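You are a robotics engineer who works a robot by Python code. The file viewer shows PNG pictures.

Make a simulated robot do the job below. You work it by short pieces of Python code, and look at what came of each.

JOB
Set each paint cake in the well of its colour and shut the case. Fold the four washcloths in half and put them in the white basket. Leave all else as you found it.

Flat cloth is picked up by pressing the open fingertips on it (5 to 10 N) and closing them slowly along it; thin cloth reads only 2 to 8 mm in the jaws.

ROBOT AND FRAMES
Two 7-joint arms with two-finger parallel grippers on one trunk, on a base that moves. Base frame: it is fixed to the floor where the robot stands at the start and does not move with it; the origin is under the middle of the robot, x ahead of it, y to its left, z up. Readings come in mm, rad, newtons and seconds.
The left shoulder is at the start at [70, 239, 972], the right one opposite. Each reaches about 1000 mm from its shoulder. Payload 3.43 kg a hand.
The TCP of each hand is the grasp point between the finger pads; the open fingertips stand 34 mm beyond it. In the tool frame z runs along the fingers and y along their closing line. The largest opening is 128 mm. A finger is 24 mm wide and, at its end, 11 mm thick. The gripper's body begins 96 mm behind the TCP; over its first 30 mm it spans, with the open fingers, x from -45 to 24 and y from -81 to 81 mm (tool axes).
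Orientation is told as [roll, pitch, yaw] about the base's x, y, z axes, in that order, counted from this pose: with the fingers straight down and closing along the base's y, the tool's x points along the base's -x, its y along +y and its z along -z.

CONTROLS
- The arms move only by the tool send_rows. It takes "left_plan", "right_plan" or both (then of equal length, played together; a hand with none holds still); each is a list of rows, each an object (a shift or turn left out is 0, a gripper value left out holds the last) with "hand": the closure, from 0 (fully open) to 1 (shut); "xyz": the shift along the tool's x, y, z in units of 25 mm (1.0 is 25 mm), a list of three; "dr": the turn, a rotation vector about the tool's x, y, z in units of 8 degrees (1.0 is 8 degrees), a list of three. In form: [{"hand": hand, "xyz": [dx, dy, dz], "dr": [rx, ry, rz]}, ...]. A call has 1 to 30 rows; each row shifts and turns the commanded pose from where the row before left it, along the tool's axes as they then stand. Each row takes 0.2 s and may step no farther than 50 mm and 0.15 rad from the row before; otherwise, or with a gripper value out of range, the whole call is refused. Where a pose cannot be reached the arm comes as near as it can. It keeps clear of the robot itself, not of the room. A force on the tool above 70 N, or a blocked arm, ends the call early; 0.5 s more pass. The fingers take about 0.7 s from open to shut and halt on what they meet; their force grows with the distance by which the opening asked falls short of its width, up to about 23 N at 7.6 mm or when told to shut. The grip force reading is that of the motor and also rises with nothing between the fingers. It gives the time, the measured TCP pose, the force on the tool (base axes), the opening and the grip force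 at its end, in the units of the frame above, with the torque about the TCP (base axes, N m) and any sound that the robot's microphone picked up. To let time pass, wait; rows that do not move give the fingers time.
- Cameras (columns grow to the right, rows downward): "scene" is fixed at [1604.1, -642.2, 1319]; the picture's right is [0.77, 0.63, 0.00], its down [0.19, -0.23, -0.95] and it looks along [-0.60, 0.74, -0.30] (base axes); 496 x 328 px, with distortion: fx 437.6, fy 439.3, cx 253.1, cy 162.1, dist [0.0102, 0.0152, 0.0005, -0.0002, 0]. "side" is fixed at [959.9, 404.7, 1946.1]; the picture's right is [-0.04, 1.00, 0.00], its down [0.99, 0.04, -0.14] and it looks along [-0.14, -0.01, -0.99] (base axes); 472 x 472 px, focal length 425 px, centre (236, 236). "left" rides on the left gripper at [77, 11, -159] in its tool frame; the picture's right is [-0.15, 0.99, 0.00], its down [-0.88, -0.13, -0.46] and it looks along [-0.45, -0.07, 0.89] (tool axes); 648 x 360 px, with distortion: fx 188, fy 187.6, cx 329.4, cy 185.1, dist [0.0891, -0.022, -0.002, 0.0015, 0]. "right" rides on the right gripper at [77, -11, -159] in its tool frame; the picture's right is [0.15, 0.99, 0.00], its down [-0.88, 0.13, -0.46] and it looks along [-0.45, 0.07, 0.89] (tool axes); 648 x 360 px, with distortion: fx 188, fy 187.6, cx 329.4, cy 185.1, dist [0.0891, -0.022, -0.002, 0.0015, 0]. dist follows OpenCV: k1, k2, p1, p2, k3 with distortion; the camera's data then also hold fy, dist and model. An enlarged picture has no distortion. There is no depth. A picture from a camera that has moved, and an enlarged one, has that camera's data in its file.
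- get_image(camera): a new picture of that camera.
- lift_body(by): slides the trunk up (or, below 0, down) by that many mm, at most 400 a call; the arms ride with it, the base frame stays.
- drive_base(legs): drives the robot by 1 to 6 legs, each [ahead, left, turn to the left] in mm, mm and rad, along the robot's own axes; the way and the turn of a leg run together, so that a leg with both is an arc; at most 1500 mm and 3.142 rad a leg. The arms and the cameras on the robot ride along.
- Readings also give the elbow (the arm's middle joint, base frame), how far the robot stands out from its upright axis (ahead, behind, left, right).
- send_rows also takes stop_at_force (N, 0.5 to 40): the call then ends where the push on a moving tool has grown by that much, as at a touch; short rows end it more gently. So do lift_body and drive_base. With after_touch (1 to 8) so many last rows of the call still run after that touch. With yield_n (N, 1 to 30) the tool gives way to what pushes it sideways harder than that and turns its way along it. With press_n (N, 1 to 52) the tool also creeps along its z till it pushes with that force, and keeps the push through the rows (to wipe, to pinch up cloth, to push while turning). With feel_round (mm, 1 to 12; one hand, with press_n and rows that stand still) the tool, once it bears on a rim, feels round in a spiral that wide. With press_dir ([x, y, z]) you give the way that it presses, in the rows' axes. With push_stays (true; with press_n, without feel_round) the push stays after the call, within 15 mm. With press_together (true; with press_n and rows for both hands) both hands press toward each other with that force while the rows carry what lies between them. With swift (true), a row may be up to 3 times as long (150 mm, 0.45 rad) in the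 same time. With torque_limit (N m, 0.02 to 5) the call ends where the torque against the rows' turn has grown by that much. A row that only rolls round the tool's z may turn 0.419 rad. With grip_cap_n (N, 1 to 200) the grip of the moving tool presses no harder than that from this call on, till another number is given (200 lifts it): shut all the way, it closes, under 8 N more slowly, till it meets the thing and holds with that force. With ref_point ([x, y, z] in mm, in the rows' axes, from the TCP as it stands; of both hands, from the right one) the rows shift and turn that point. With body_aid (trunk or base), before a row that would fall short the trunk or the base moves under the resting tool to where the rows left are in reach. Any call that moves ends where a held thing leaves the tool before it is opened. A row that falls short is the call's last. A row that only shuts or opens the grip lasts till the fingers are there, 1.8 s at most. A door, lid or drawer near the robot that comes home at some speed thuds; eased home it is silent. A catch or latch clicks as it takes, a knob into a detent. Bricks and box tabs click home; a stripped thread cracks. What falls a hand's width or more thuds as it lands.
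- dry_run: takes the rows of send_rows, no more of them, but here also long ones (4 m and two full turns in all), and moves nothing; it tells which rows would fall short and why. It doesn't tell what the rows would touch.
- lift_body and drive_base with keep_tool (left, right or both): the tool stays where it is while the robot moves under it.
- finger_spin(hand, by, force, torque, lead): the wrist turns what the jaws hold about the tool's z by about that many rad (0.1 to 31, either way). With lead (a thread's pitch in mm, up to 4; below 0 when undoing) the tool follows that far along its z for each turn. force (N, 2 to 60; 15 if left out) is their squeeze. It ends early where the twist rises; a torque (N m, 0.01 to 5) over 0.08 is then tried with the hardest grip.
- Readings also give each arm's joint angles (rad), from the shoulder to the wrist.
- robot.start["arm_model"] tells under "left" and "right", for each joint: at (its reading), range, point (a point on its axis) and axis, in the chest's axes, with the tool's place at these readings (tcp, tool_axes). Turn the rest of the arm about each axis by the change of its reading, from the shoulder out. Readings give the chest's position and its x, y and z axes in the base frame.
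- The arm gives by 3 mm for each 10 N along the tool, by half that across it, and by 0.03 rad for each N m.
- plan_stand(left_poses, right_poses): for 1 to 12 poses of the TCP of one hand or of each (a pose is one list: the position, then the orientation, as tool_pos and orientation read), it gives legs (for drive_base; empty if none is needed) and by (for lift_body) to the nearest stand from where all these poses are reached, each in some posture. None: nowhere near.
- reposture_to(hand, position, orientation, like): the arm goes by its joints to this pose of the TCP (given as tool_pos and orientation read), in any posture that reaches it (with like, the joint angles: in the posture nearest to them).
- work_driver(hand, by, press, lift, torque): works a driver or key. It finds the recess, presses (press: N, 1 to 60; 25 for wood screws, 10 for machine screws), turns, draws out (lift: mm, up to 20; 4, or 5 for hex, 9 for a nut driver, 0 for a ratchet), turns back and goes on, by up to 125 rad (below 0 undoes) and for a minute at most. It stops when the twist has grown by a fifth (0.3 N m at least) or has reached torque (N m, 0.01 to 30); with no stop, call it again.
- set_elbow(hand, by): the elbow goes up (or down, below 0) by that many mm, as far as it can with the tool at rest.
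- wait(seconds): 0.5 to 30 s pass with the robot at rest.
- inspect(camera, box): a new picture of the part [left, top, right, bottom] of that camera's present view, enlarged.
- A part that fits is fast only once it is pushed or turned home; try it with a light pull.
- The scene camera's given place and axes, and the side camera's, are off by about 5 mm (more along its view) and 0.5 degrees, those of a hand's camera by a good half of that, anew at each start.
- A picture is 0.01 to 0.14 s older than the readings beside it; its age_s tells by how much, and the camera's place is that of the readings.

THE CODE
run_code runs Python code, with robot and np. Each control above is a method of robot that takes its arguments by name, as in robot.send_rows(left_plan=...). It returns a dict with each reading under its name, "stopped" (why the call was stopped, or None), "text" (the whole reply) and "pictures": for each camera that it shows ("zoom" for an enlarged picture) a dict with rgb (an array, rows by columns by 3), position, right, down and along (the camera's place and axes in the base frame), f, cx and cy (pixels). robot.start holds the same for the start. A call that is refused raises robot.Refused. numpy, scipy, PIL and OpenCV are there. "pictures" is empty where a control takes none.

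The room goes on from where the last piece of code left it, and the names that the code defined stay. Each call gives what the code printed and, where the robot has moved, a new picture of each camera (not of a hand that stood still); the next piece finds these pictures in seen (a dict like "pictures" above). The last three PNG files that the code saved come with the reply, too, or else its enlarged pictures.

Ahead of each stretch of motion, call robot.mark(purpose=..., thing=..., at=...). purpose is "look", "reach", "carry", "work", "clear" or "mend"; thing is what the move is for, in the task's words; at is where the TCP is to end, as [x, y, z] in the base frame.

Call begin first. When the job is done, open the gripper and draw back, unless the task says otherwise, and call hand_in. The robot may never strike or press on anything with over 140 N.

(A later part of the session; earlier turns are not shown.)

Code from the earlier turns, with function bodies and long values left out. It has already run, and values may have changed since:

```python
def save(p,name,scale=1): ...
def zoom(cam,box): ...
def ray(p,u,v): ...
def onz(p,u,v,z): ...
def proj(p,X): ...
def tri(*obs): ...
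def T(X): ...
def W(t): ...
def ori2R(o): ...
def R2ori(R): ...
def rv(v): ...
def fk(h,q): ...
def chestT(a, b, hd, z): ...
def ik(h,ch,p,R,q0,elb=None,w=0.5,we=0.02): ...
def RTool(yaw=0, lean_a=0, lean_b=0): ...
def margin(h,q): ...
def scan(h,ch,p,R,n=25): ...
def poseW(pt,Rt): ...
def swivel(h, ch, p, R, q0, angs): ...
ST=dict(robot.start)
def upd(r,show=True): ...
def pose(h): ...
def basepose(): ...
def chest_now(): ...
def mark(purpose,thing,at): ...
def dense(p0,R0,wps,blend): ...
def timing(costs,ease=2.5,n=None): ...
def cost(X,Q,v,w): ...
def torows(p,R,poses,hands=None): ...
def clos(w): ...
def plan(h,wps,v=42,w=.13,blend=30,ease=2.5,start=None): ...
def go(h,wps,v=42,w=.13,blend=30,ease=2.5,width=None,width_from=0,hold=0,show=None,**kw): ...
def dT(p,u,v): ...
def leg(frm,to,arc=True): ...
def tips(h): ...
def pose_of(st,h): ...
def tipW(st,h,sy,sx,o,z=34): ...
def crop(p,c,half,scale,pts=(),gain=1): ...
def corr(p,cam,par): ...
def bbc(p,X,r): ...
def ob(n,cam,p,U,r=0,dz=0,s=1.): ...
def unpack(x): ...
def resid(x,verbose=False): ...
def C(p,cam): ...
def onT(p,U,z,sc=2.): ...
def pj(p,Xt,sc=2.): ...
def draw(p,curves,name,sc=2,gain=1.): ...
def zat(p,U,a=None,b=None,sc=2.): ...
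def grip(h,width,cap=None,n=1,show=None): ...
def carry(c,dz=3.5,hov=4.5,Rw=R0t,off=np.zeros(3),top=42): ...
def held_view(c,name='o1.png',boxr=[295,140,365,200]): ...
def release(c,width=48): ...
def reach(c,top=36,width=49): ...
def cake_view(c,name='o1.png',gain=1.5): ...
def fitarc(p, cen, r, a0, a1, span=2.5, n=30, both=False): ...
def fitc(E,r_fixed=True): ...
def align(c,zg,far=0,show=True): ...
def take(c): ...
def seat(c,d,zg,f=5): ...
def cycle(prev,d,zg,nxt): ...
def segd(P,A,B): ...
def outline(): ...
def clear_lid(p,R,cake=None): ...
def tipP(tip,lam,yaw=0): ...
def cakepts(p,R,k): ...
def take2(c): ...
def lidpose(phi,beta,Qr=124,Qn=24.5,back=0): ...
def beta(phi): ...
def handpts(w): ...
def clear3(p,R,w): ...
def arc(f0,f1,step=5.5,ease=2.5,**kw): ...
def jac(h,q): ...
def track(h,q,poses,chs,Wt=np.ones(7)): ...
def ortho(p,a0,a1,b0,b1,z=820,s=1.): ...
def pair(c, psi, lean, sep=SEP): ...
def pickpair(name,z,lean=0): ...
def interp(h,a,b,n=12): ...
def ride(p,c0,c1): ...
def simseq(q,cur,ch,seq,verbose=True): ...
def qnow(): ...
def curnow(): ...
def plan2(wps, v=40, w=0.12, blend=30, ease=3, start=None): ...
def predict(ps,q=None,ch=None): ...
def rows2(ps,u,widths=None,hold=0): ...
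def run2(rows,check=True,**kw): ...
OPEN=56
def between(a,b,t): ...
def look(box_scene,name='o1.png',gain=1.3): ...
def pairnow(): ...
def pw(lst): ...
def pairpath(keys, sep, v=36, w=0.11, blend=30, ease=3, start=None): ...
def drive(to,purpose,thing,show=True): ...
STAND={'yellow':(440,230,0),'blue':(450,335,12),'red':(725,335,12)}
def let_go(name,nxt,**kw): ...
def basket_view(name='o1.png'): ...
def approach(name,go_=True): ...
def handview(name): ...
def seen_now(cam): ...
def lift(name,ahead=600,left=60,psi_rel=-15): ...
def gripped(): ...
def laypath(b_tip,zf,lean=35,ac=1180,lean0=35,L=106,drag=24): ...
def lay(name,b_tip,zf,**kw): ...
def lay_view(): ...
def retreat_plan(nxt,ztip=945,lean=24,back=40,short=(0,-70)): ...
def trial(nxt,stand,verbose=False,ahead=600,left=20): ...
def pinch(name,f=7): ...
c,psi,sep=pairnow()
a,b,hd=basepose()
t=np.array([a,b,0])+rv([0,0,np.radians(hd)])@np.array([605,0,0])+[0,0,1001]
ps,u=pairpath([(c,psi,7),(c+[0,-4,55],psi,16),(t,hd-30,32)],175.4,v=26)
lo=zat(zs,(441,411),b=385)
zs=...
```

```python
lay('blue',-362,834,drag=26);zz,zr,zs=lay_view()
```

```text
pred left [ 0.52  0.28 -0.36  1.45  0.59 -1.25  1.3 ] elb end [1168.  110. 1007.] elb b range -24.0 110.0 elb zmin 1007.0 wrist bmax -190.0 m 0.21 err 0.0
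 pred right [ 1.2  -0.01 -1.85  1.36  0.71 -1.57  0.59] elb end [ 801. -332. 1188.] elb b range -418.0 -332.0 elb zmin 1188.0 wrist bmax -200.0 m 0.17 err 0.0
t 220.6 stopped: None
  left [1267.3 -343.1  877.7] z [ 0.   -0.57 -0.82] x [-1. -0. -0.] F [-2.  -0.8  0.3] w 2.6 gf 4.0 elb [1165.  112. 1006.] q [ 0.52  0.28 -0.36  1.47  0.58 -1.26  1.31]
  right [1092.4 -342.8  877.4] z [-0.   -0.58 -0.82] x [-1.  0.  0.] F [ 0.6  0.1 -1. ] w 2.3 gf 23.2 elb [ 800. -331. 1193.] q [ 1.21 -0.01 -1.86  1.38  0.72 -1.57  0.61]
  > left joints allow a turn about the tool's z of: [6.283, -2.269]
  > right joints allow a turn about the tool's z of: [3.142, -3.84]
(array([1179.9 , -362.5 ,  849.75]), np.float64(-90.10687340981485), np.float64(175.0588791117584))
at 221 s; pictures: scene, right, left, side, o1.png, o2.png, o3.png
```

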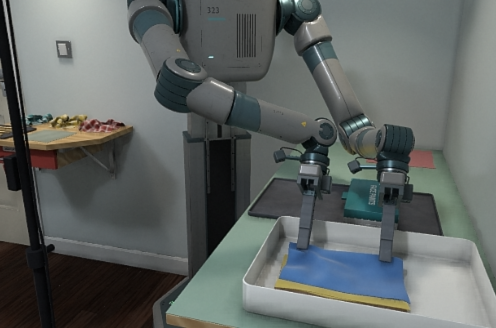

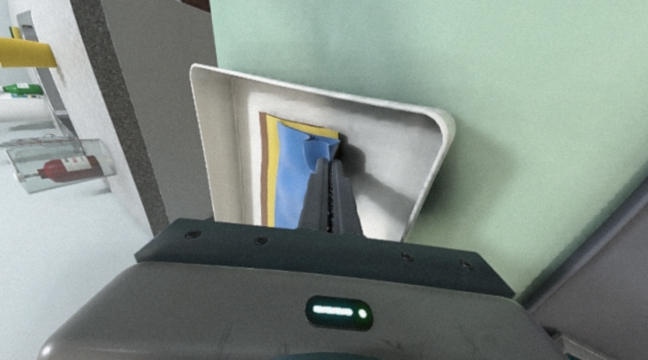

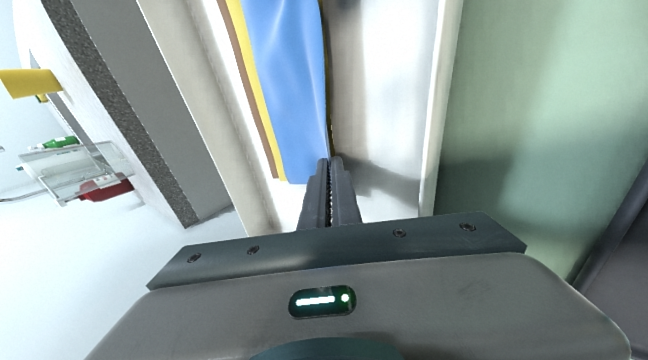

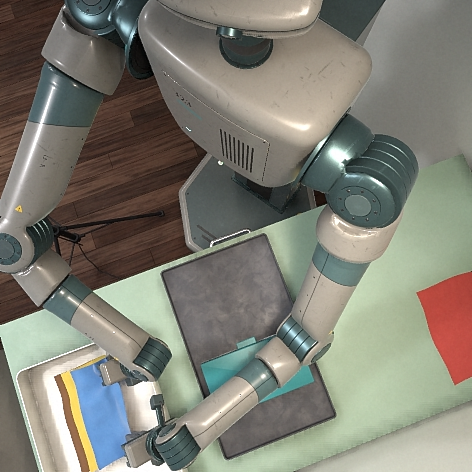

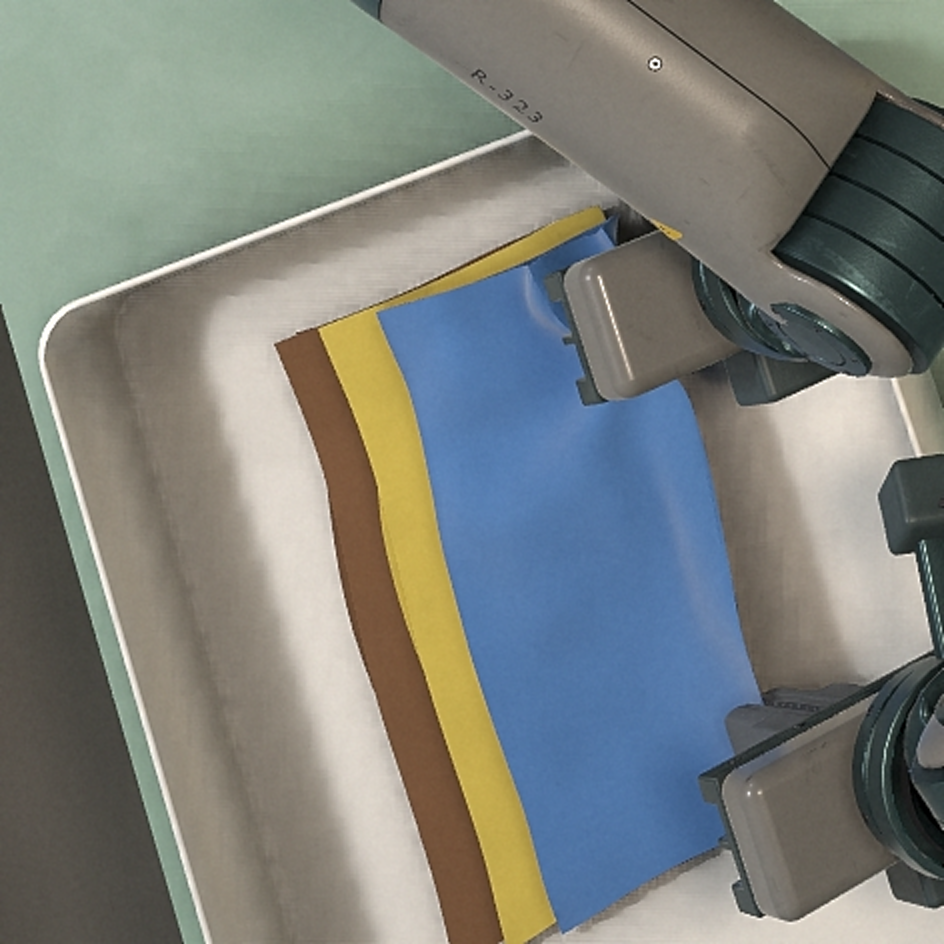

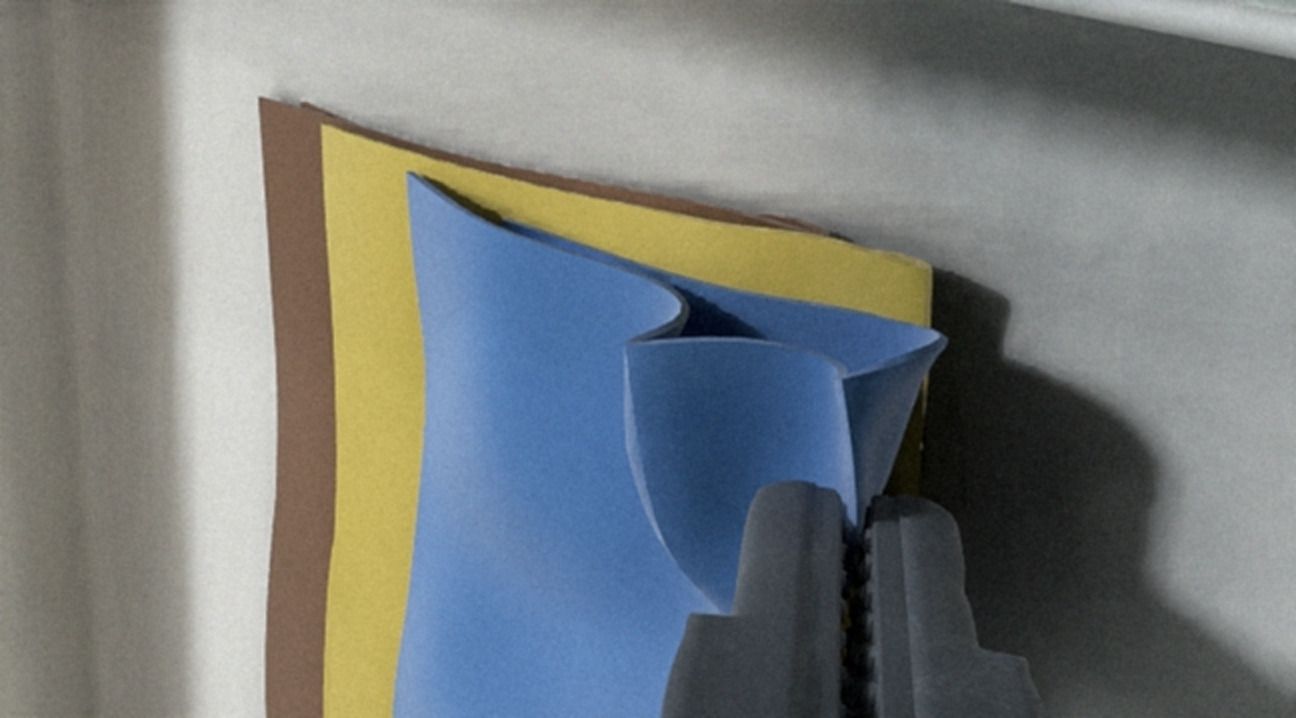

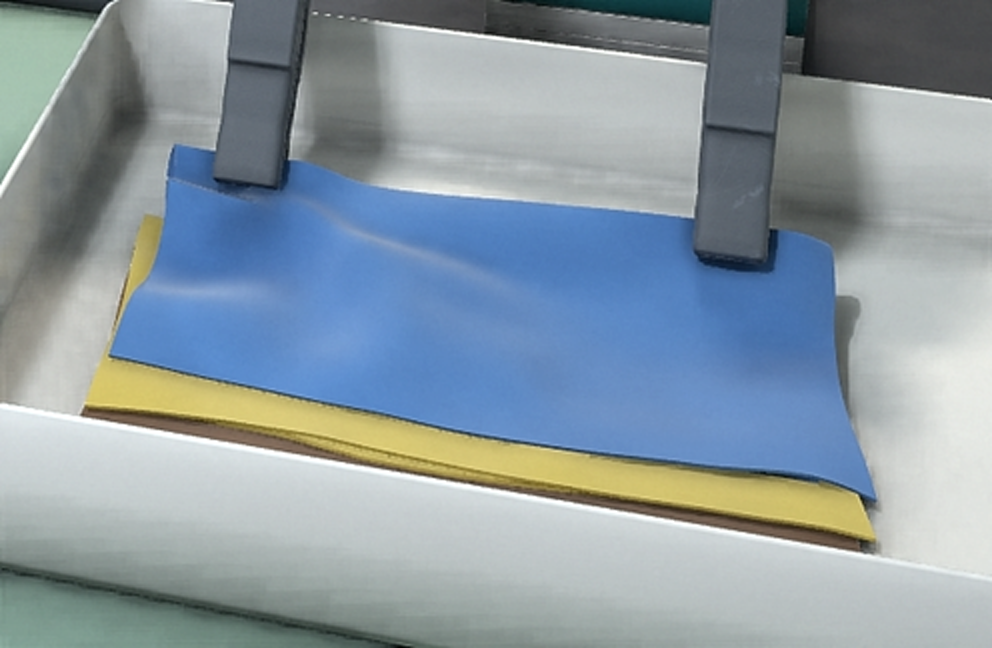

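```python
trial('red',(750,185,31),left=0)
let_go('blue','red',short=(15,-70))
zz,zs=basket_view()
zr=zoom('right',[230,120,400,260]);zl=zoom('left',[230,20,420,220]);save(np.hstack([zr['rgb'],zl['rgb']]),'o3.png')
```

```text
red (750, 185, 31) margin 0.17 err 0.0 elbow b max 627 right elbow at retreat [ 662. -425. 1252.] lift to [1264.  494. 1004.]
 pred left [ 0.69  0.09 -0.52  1.59  0.44 -1.71  1.61] elb end [1133.   13. 1039.] elb b range 13.0 126.0 elb zmin 1006.0 wrist bmax -185.0 m 0.3 err 0.0
 pred right [ 1.34  0.4  -1.72  1.87  0.93 -1.62  0.53] elb end [ 657. -427. 1254.] elb b range -427.0 -333.0 elb zmin 1193.0 wrist bmax -185.0 m 0.33 err 0.0
t 229.0 stopped: None
  left [1136.5 -384.3  976.3] z [-0.   -0.41 -0.91] x [-1. -0.  0.] F [-1.3  0.  -0.1] w 55.7 gf 0.1 elb [1132.   16. 1039.] q [ 0.68  0.1  -0.52  1.6   0.45 -1.71  1.61]
  right [ 960.2 -386.   975.4] z [ 0.01 -0.41 -0.91] x [-1.   -0.01 -0.  ] F [ 0.6  0.3 -0.9] w 56.3 gf 0.2 elb [ 654. -425. 1256.] q [ 1.34  0.4  -1.72  1.88  0.93 -1.62  0.54]
  > left joints allow a turn about the tool's z of: [5.411, -1.571]
  > right joints allow a turn about the tool's z of: [2.967, -3.84]
at 229 s; pictures: scene, right, left, side, o1.png, o2.png, o3.png
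```

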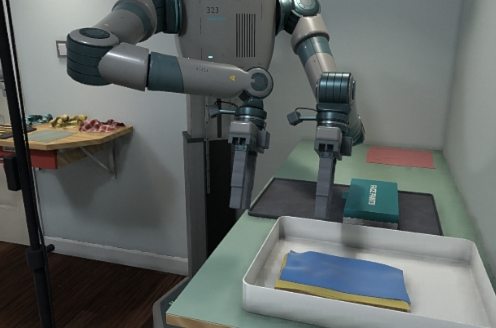

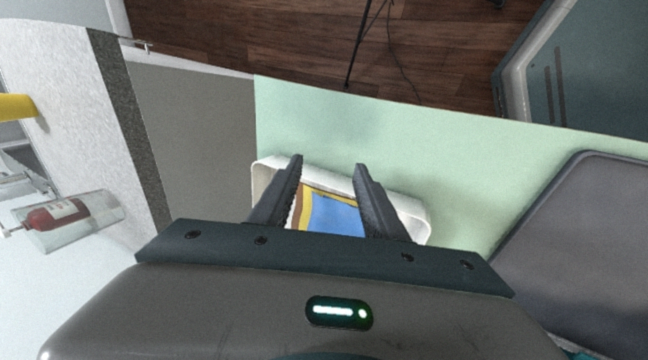

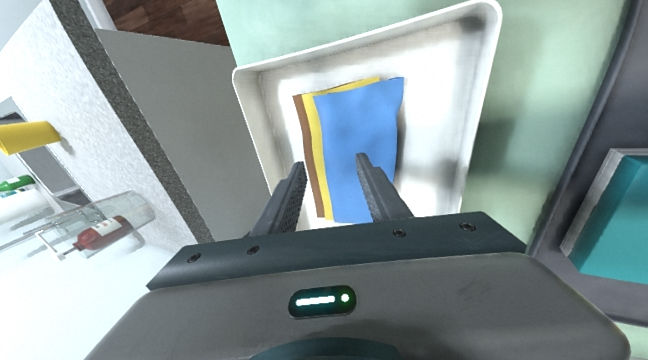

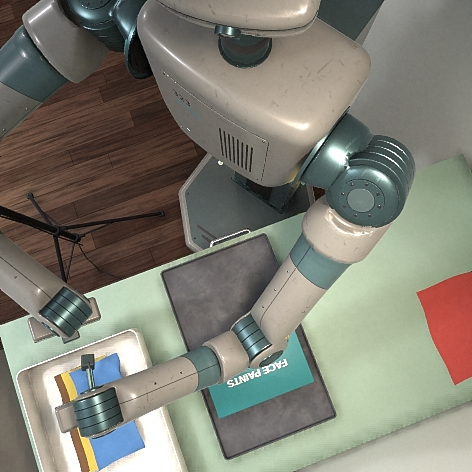

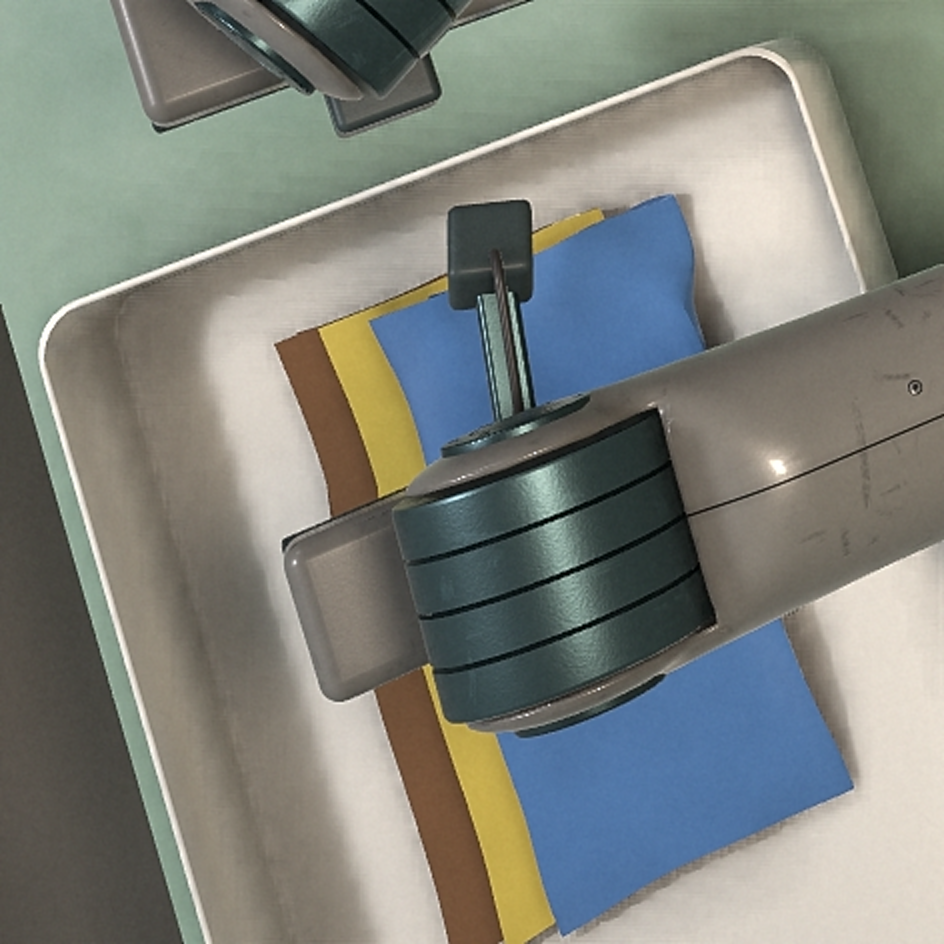

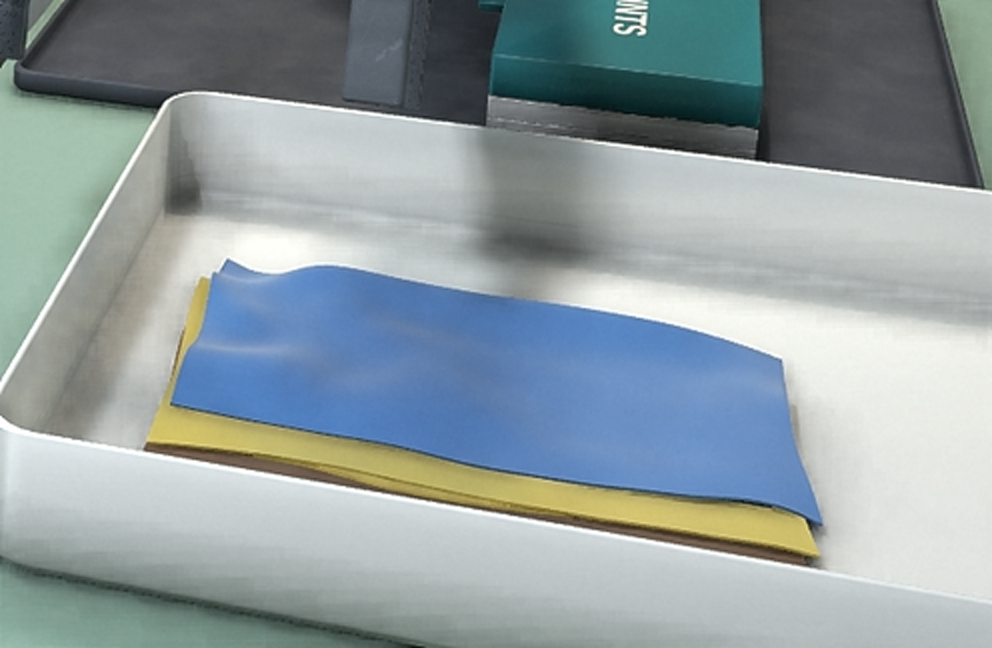

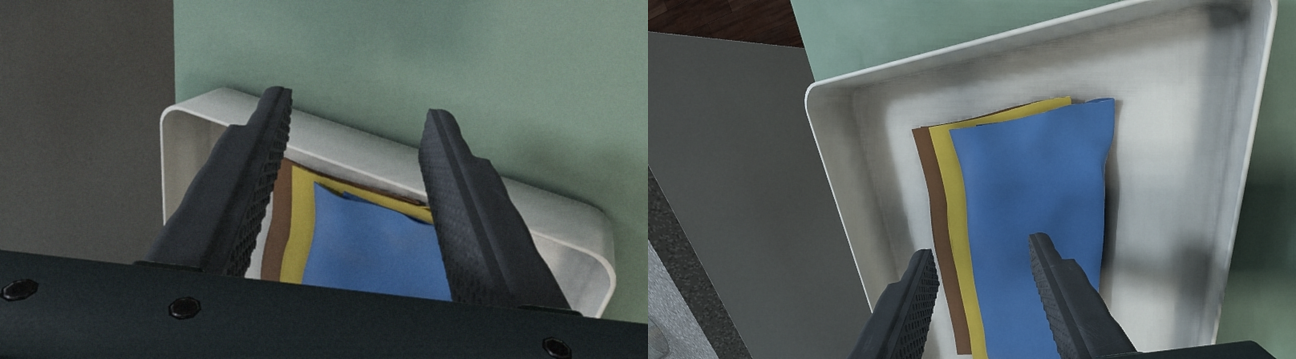

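```python
print(ST['time_s'],basepose())
STAND['red']=(750,185,31)
drive(STAND['red'],'reach','red washcloth')
zz=C(zoom('side',[45,345,150,472]),'side');draw(zz,[],'o1.png')
zs=look([270,240,420,320],'o2.png')
approach('red',False)
```

```text
229.0 (np.float64(714.7011398725776), np.float64(170.9013770127039), np.float64(-56.26917295866872))
t 233.3 stopped: None
  left [1324.8  577.6  976.5] z [ 0.41 -0.02 -0.91] x [-0.05 -1.    0.  ] F [-0.1 -1.5 -0.1] w 55.7 gf 0.1 elb [ 924.  596. 1039.] q [ 0.68  0.1  -0.52  1.61  0.44 -1.71  1.61]
  right [1316.5  401.6  975.7] z [ 0.41 -0.01 -0.91] x [-0.04 -1.   -0.  ] F [ 0.5 -0.2 -1.1] w 56.3 gf 0.0 elb [1339.   95. 1256.] q [ 1.34  0.4  -1.72  1.88  0.93 -1.62  0.54]
[746.7 185.2  30.6] [740.0, 300.0, 340.0, 450.0]
 pred left [ 0.87  0.04 -0.59  0.9   0.46 -1.65  1.42] elb end [ 986.  599. 1097.] elb b range 598.0 612.0 elb zmin 1041.0 wrist bmax 650.0 m 0.27 err 0.0
 pred right [ 1.17  0.25 -1.62  1.3   1.22 -1.33  0.1 ] elb end [1304.  148. 1184.] elb b range 98.0 148.0 elb zmin 1184.0 wrist bmax 474.0 m 0.4 err 0.0
at 233 s; pictures: scene, right, left, side, o1.png, o2.png
```

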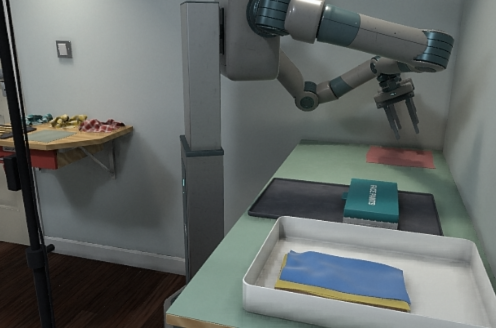

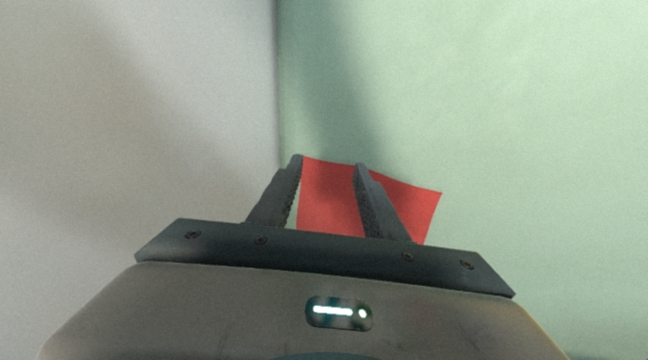

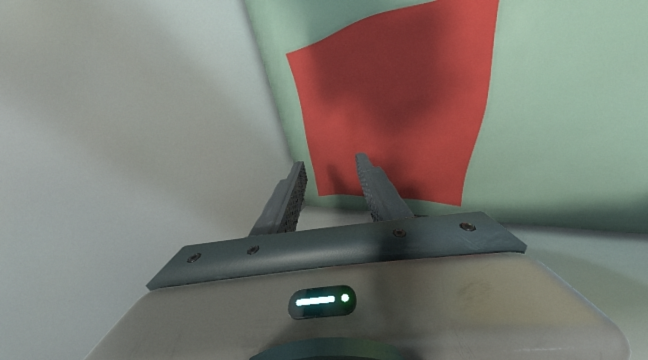

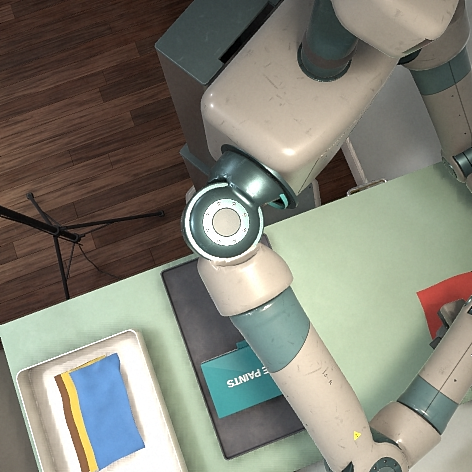

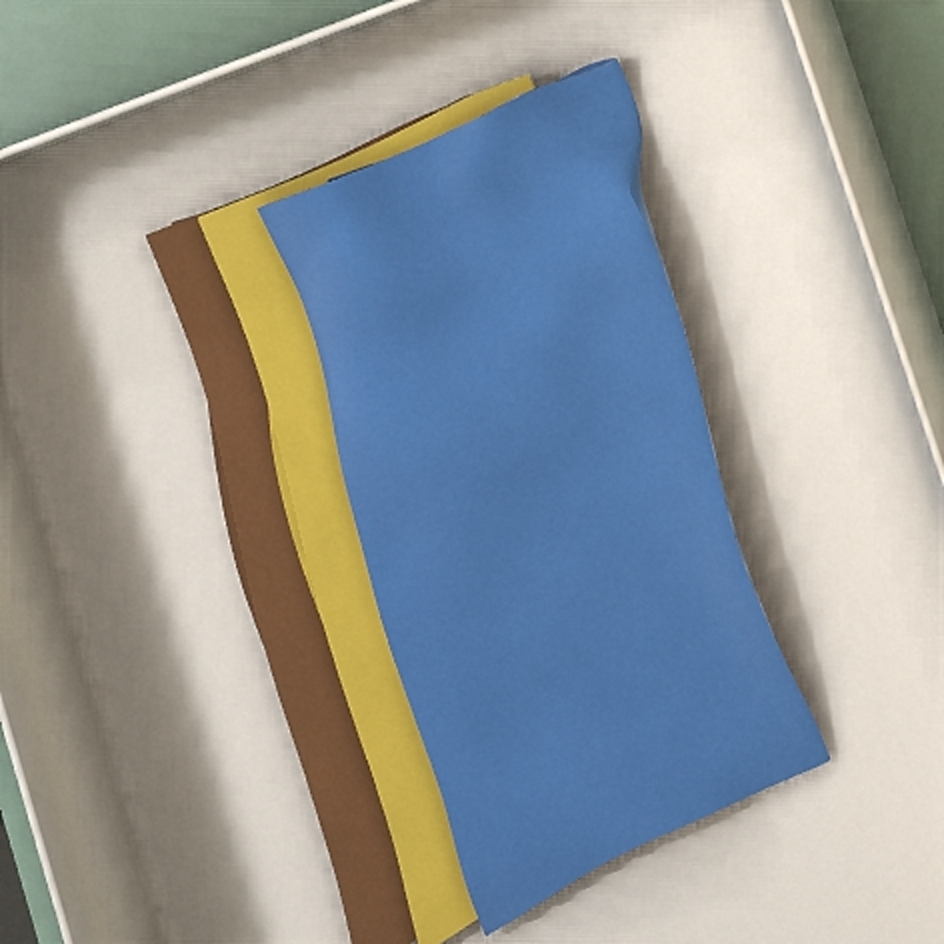

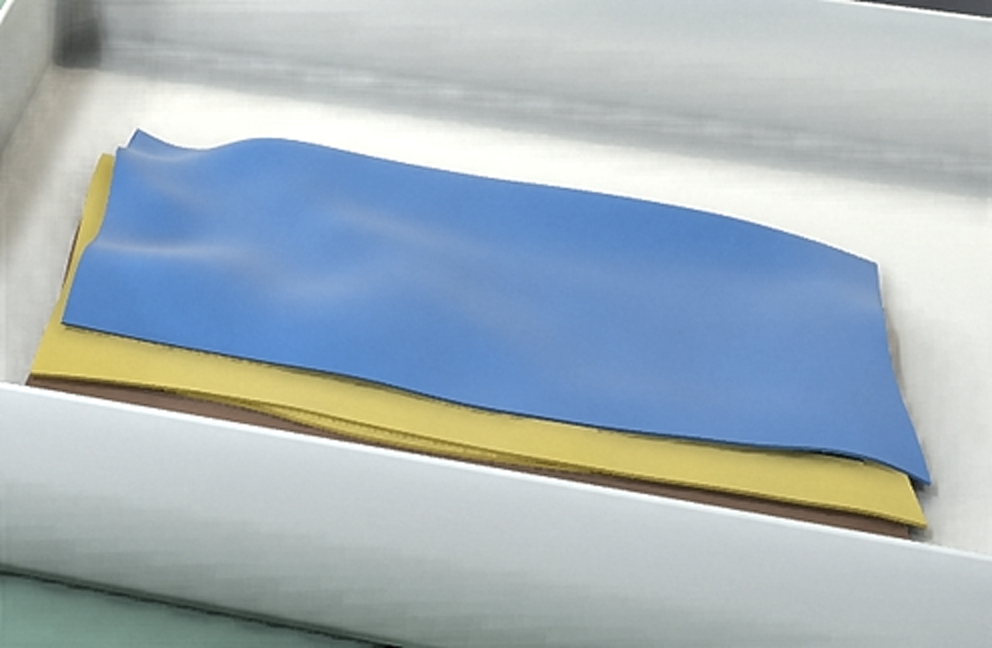

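```python
for U in[(258,208),(328,180),(618,58),(829,759),(486,936)]: print(onT(zz,U,836))
r=approach('red')
if r and not r['stopped'] and 'leant' not in r['text']:
    handview('red')
    mark('work','red washcloth',pose('right')[0]-[0,0,3])
    rows=[{'hand':clos(OPEN)}]*2+[{'hand':clos(w)} for w in(50,44,38,32,26,21)]
    upd(robot.send_rows(left_plan=rows,right_plan=rows,press_n=7))
    rows=[{'hand':1.0}]
    upd(robot.send_rows(left_plan=rows,right_plan=rows))
    save(np.hstack([zoom('right',[270,110,390,200])['rgb'],zoom('left',[270,110,390,200])['rgb']]),'o2.png')
```

```text
[1065.92 -465.39  836.  ]
[1065.5  -440.28  836.  ]
[1061.84 -334.99  836.  ]
[1301.36 -340.12  836.  ]
[1313.75 -463.79  836.  ]
 pred left [ 0.87  0.04 -0.59  0.9   0.46 -1.65  1.42] elb end [ 986.  599. 1097.] elb b range 598.0 612.0 elb zmin 1041.0 wrist bmax 650.0 m 0.27 err 0.0
 pred right [ 1.17  0.25 -1.62  1.3   1.22 -1.33  0.1 ] elb end [1304.  148. 1184.] elb b range 98.0 148.0 elb zmin 1184.0 wrist bmax 474.0 m 0.4 err 0.0
t 236.1 stopped: None
  left [1320.4  650.8  857.3] z [-0. -0. -1.] x [-0.04 -1.    0.  ] F [ 0.  -1.  -0.2] w 55.7 gf 0.1 elb [ 981.  598. 1093.] q [ 0.86  0.04 -0.58  0.92  0.45 -1.66  1.42]
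  right [1313.8  474.7  857.8] z [ 0. -0. -1.] x [-0.04 -1.    0.  ] F [ 0.   0.  -0.1] w 56.3 gf 0.0 elb [1302.  146. 1186.] q [ 1.17  0.25 -1.62  1.31  1.22 -1.34  0.12]
  > left joints allow a turn about the tool's z of: [4.712, -1.92]
  > right joints allow a turn about the tool's z of: [3.665, -3.142]
t 239.5 stopped: None
  left [1320.1  651.1  855.8] z [ 0. -0. -1.] x [-0.04 -1.    0.  ] F [-1.3 -1.3  6.9] w 20.6 gf 1.9 elb [ 982.  598. 1093.] q [ 0.86  0.04 -0.57  0.91  0.44 -1.66  1.42]
  right [1314.1  475.3  854.8] z [ 0. -0. -1.] x [-0.04 -1.    0.  ] F [0.4 0.8 7.4] w 20.9 gf 1.5 elb [1300.  148. 1184.] q [ 1.16  0.25 -1.62  1.3   1.22 -1.33  0.11]
  > left joints allow a turn about the tool's z of: [4.712, -1.92]
  > right joints allow a turn about the tool's z of: [3.665, -3.142]
t 244.6 stopped: None
  left [1320.5  651.1  855.9] z [ 0.01  0.   -1.  ] x [-0.04 -1.   -0.  ] F [ 0.6 -0.2  6.2] w 2.6 gf 4.2 elb [ 982.  598. 1093.] q [ 0.86  0.04 -0.57  0.91  0.44 -1.66  1.42]
  right [1314.4  475.4  854.9] z [ 0.  0. -1.] x [-0.04 -1.   -0.  ] F [0.8 1.  7.2] w 4.1 gf 4.7 elb [1300.  148. 1184.] q [ 1.16  0.25 -1.61  1.3   1.21 -1.33  0.11]
  > left joints allow a turn about the tool's z of: [4.712, -1.92]
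  > right joints allow a turn about the tool's z of: [3.665, -3.142]
at 245 s; pictures: scene, right, left, side, o1.png, o2.png
```

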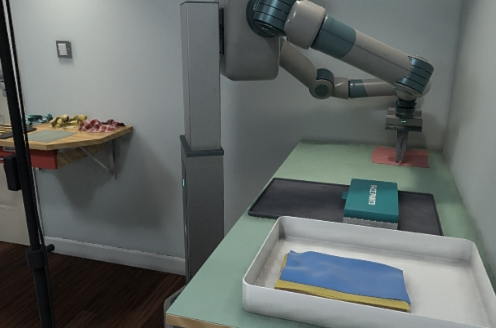

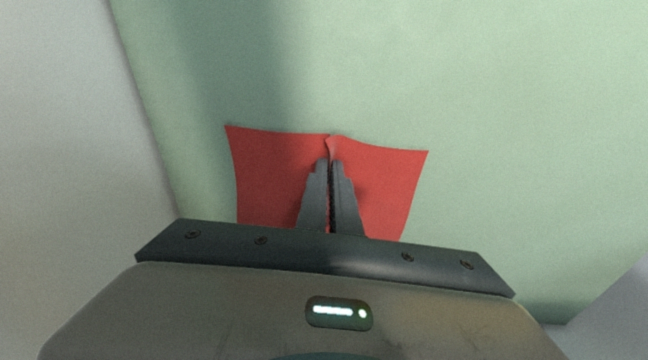

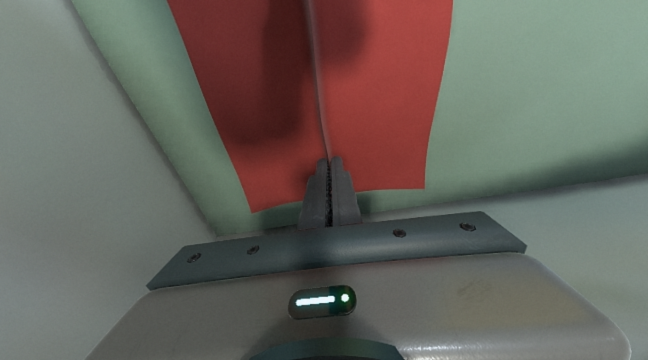

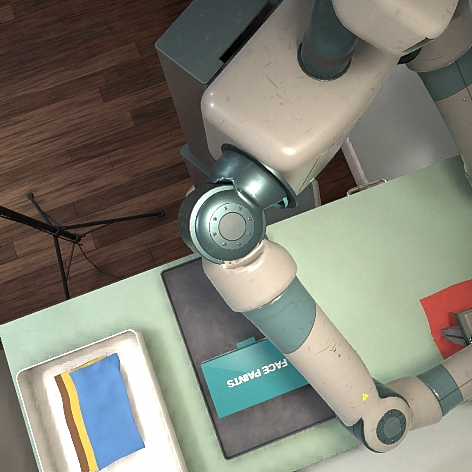

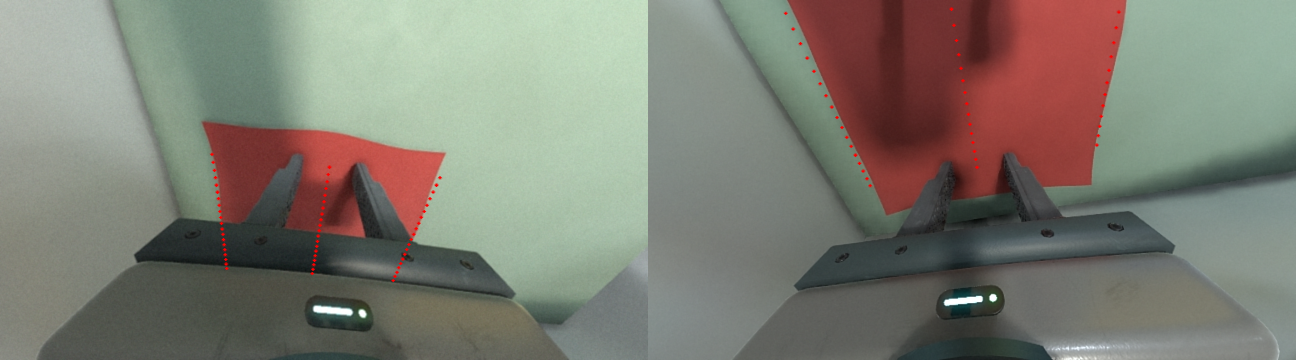

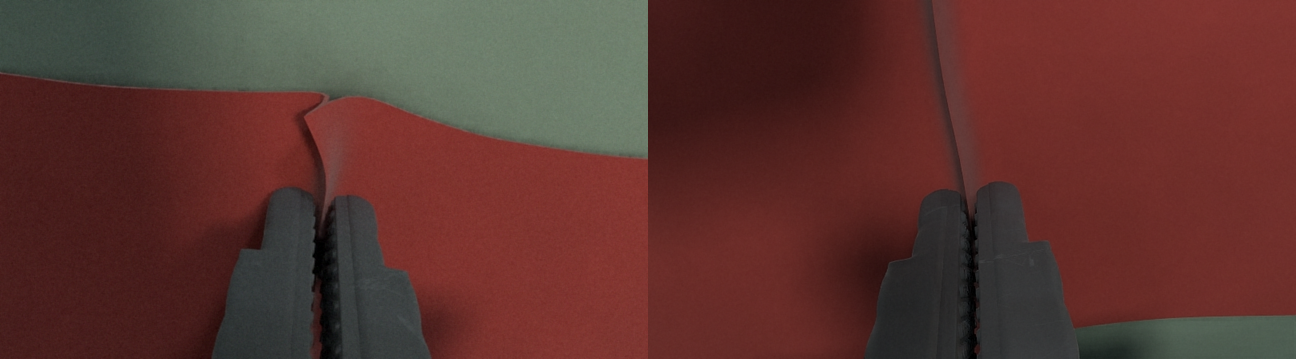

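```python
mark('mend','red washcloth',pose('right')[0])
upd(robot.send_rows(right_plan=[{'hand':clos(14)},{'hand':1.0},{'hand':1.0}]),'right')
if ST['right_gripper_width']<=2.7 and ST['right_gripper_force']>3:
    c,psi,sep=pairnow();a,b,hd=basepose();print(c,psi,sep)
    t=np.array([a,b,0])+rv([0,0,np.radians(hd)])@np.array([610,0,0])+[0,0,1004]
    ps,u=pairpath([(c,psi,0),(c+[0,-5,95],psi,16),(t,hd-29,32)],sep-.3,v=24);predict(ps)
    mark('work','red washcloth',ps['right'][-1][0]);run2(rows2(ps,u));print(pairnow())
    zs=look([345,90,455,175])
```

```text
t 246.2 stopped: None
  right [1314.   475.5  855.3] z [-0. -0. -1.] x [-0.04 -1.    0.  ] F [-0.3  0.2 -0.5] w 2.3 gf 22.9 elb [1300.  148. 1184.] q [ 1.16  0.25 -1.61  1.3   1.22 -1.34  0.11]
  > right joints allow a turn about the tool's z of: [3.665, -3.142]
[1317.34  563.29  821.6 ] -2.1521415119069616 175.80417467879238
 pred left [ 0.56  0.17 -0.43  1.99  0.43 -1.83  1.71] elb end [ 873.  606. 1010.] elb b range 599.0 623.0 elb zmin 1010.0 wrist bmax 651.0 m 0.18 err 0.0
 pred right [ 1.42  0.3  -1.75  2.07  0.91 -1.82  0.7 ] elb end [1336.  140. 1282.] elb b range 139.0 149.0 elb zmin 1185.0 wrist bmax 476.0 m 0.19 err 0.0
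t 249.2 stopped: None
  left [1250.6  583.7 1029.4] z [ 0.53  0.01 -0.85] x [ 0.03 -1.    0.  ] F [ 0.4 -3.   0.7] w 2.6 gf 4.8 elb [ 871.  605. 1008.] q [ 0.56  0.17 -0.43  1.99  0.43 -1.83  1.71]
  right [1255.3  406.8 1027.8] z [ 0.53  0.02 -0.85] x [ 0.03 -1.   -0.  ] F [-0.2  1.3 -1.1] w 2.3 gf 22.6 elb [1335.  143. 1297.] q [ 1.46  0.3  -1.81  2.08  0.93 -1.78  0.74]
  > left joints allow a turn about the tool's z of: [6.283, -1.222]
  > right joints allow a turn about the tool's z of: [2.443, -4.189]
(array([1270.88,  495.77,  999.71]), np.float64(1.5571881640300178), np.float64(176.74946997229634))
at 249 s; pictures: scene, right, left, side, o1.png
```

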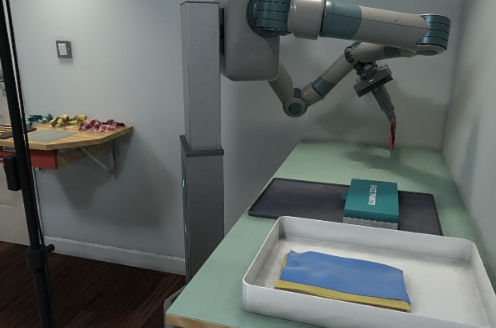

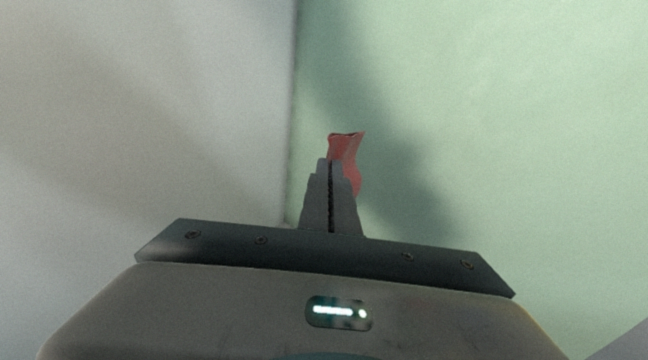

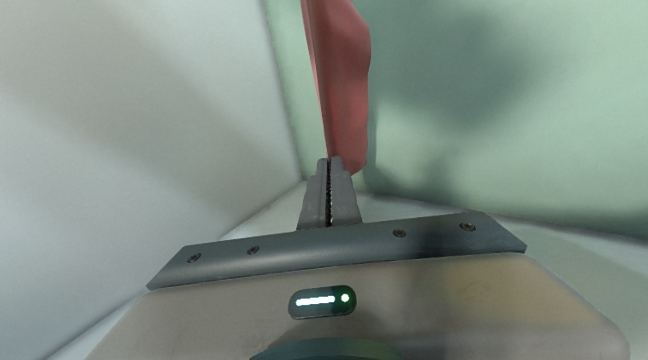

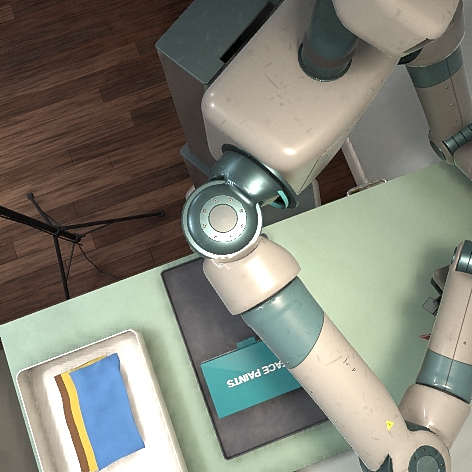

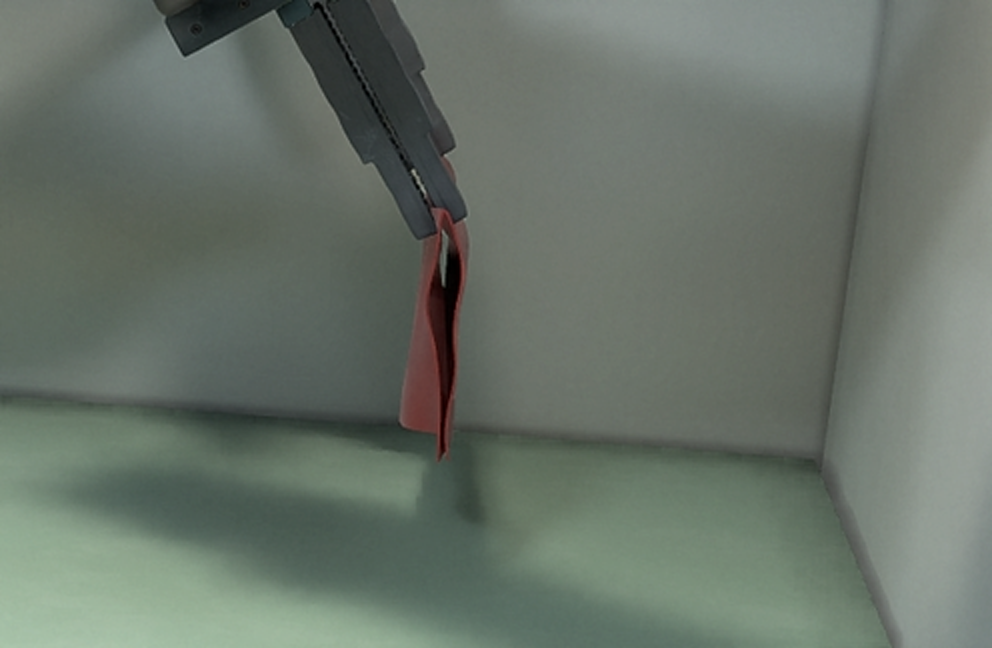

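```python
lo=zat(zs,(442,461),b=372);print(lo)
if lo[2]>884:
    r=drive((720,175,-55.5),'carry','red washcloth')
    if not r['stopped'] and 'leant' not in r['text'] and ST['left_gripper_width']>1.5:
        lay('red',-341,842,drag=26);zz,zr,zs=lay_view()
```

```text
[1282.67  372.    892.66]
t 253.7 stopped: None
  left [1147.2 -305.6 1029.7] z [ 0.04 -0.52 -0.85] x [-1.   -0.09  0.  ] F [-3.  -0.4  0.4] w 2.6 gf 4.5 elb [1146.   75. 1008.] q [ 0.56  0.17 -0.43  1.99  0.43 -1.83  1.71]
  right [ 970.7 -321.1 1028.2] z [ 0.05 -0.53 -0.85] x [-1.   -0.09 -0.  ] F [ 1.2 -0.1 -1.2] w 2.3 gf 22.8 elb [ 712. -416. 1298.] q [ 1.46  0.3  -1.81  2.08  0.93 -1.78  0.74]
[722.7 171.9 -56.3] [670.0, 300.0, 370.0, 410.0]
 pred left [ 0.48  0.29 -0.34  1.54  0.58 -1.3   1.32] elb end [1172.  128.  999.] elb b range -7.0 128.0 elb zmin 999.0 wrist bmax -184.0 m 0.2 err 0.0
 pred right [ 1.24 -0.01 -1.91  1.44  0.77 -1.59  0.67] elb end [ 814. -333. 1203.] elb b range -416.0 -333.0 elb zmin 1203.0 wrist bmax -186.0 m 0.24 err 0.0
t 259.5 stopped: None
  left [1268.3 -321.8  884.9] z [ 0.   -0.57 -0.82] x [-1. -0. -0.] F [-2.1 -0.7  0. ] w 2.6 gf 4.0 elb [1169.  130.  998.] q [ 0.48  0.28 -0.34  1.55  0.57 -1.31  1.32]
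  right [1092.5 -322.   884.8] z [ 0.   -0.57 -0.82] x [-1. -0. -0.] F [ 0.3 -0.3 -0.9] w 2.3 gf 23.3 elb [ 812. -332. 1205.] q [ 1.24 -0.01 -1.9   1.46  0.76 -1.59  0.68]
  > left joints allow a turn about the tool's z of: [6.283, -2.094]
  > right joints allow a turn about the tool's z of: [3.142, -4.014]
(array([1180.48, -341.4 ,  857.  ]), np.float64(-89.92702815619782), np.float64(175.82399406495438))
at 259 s; pictures: scene, right, left, side, o1.png, o2.png, o3.png
```

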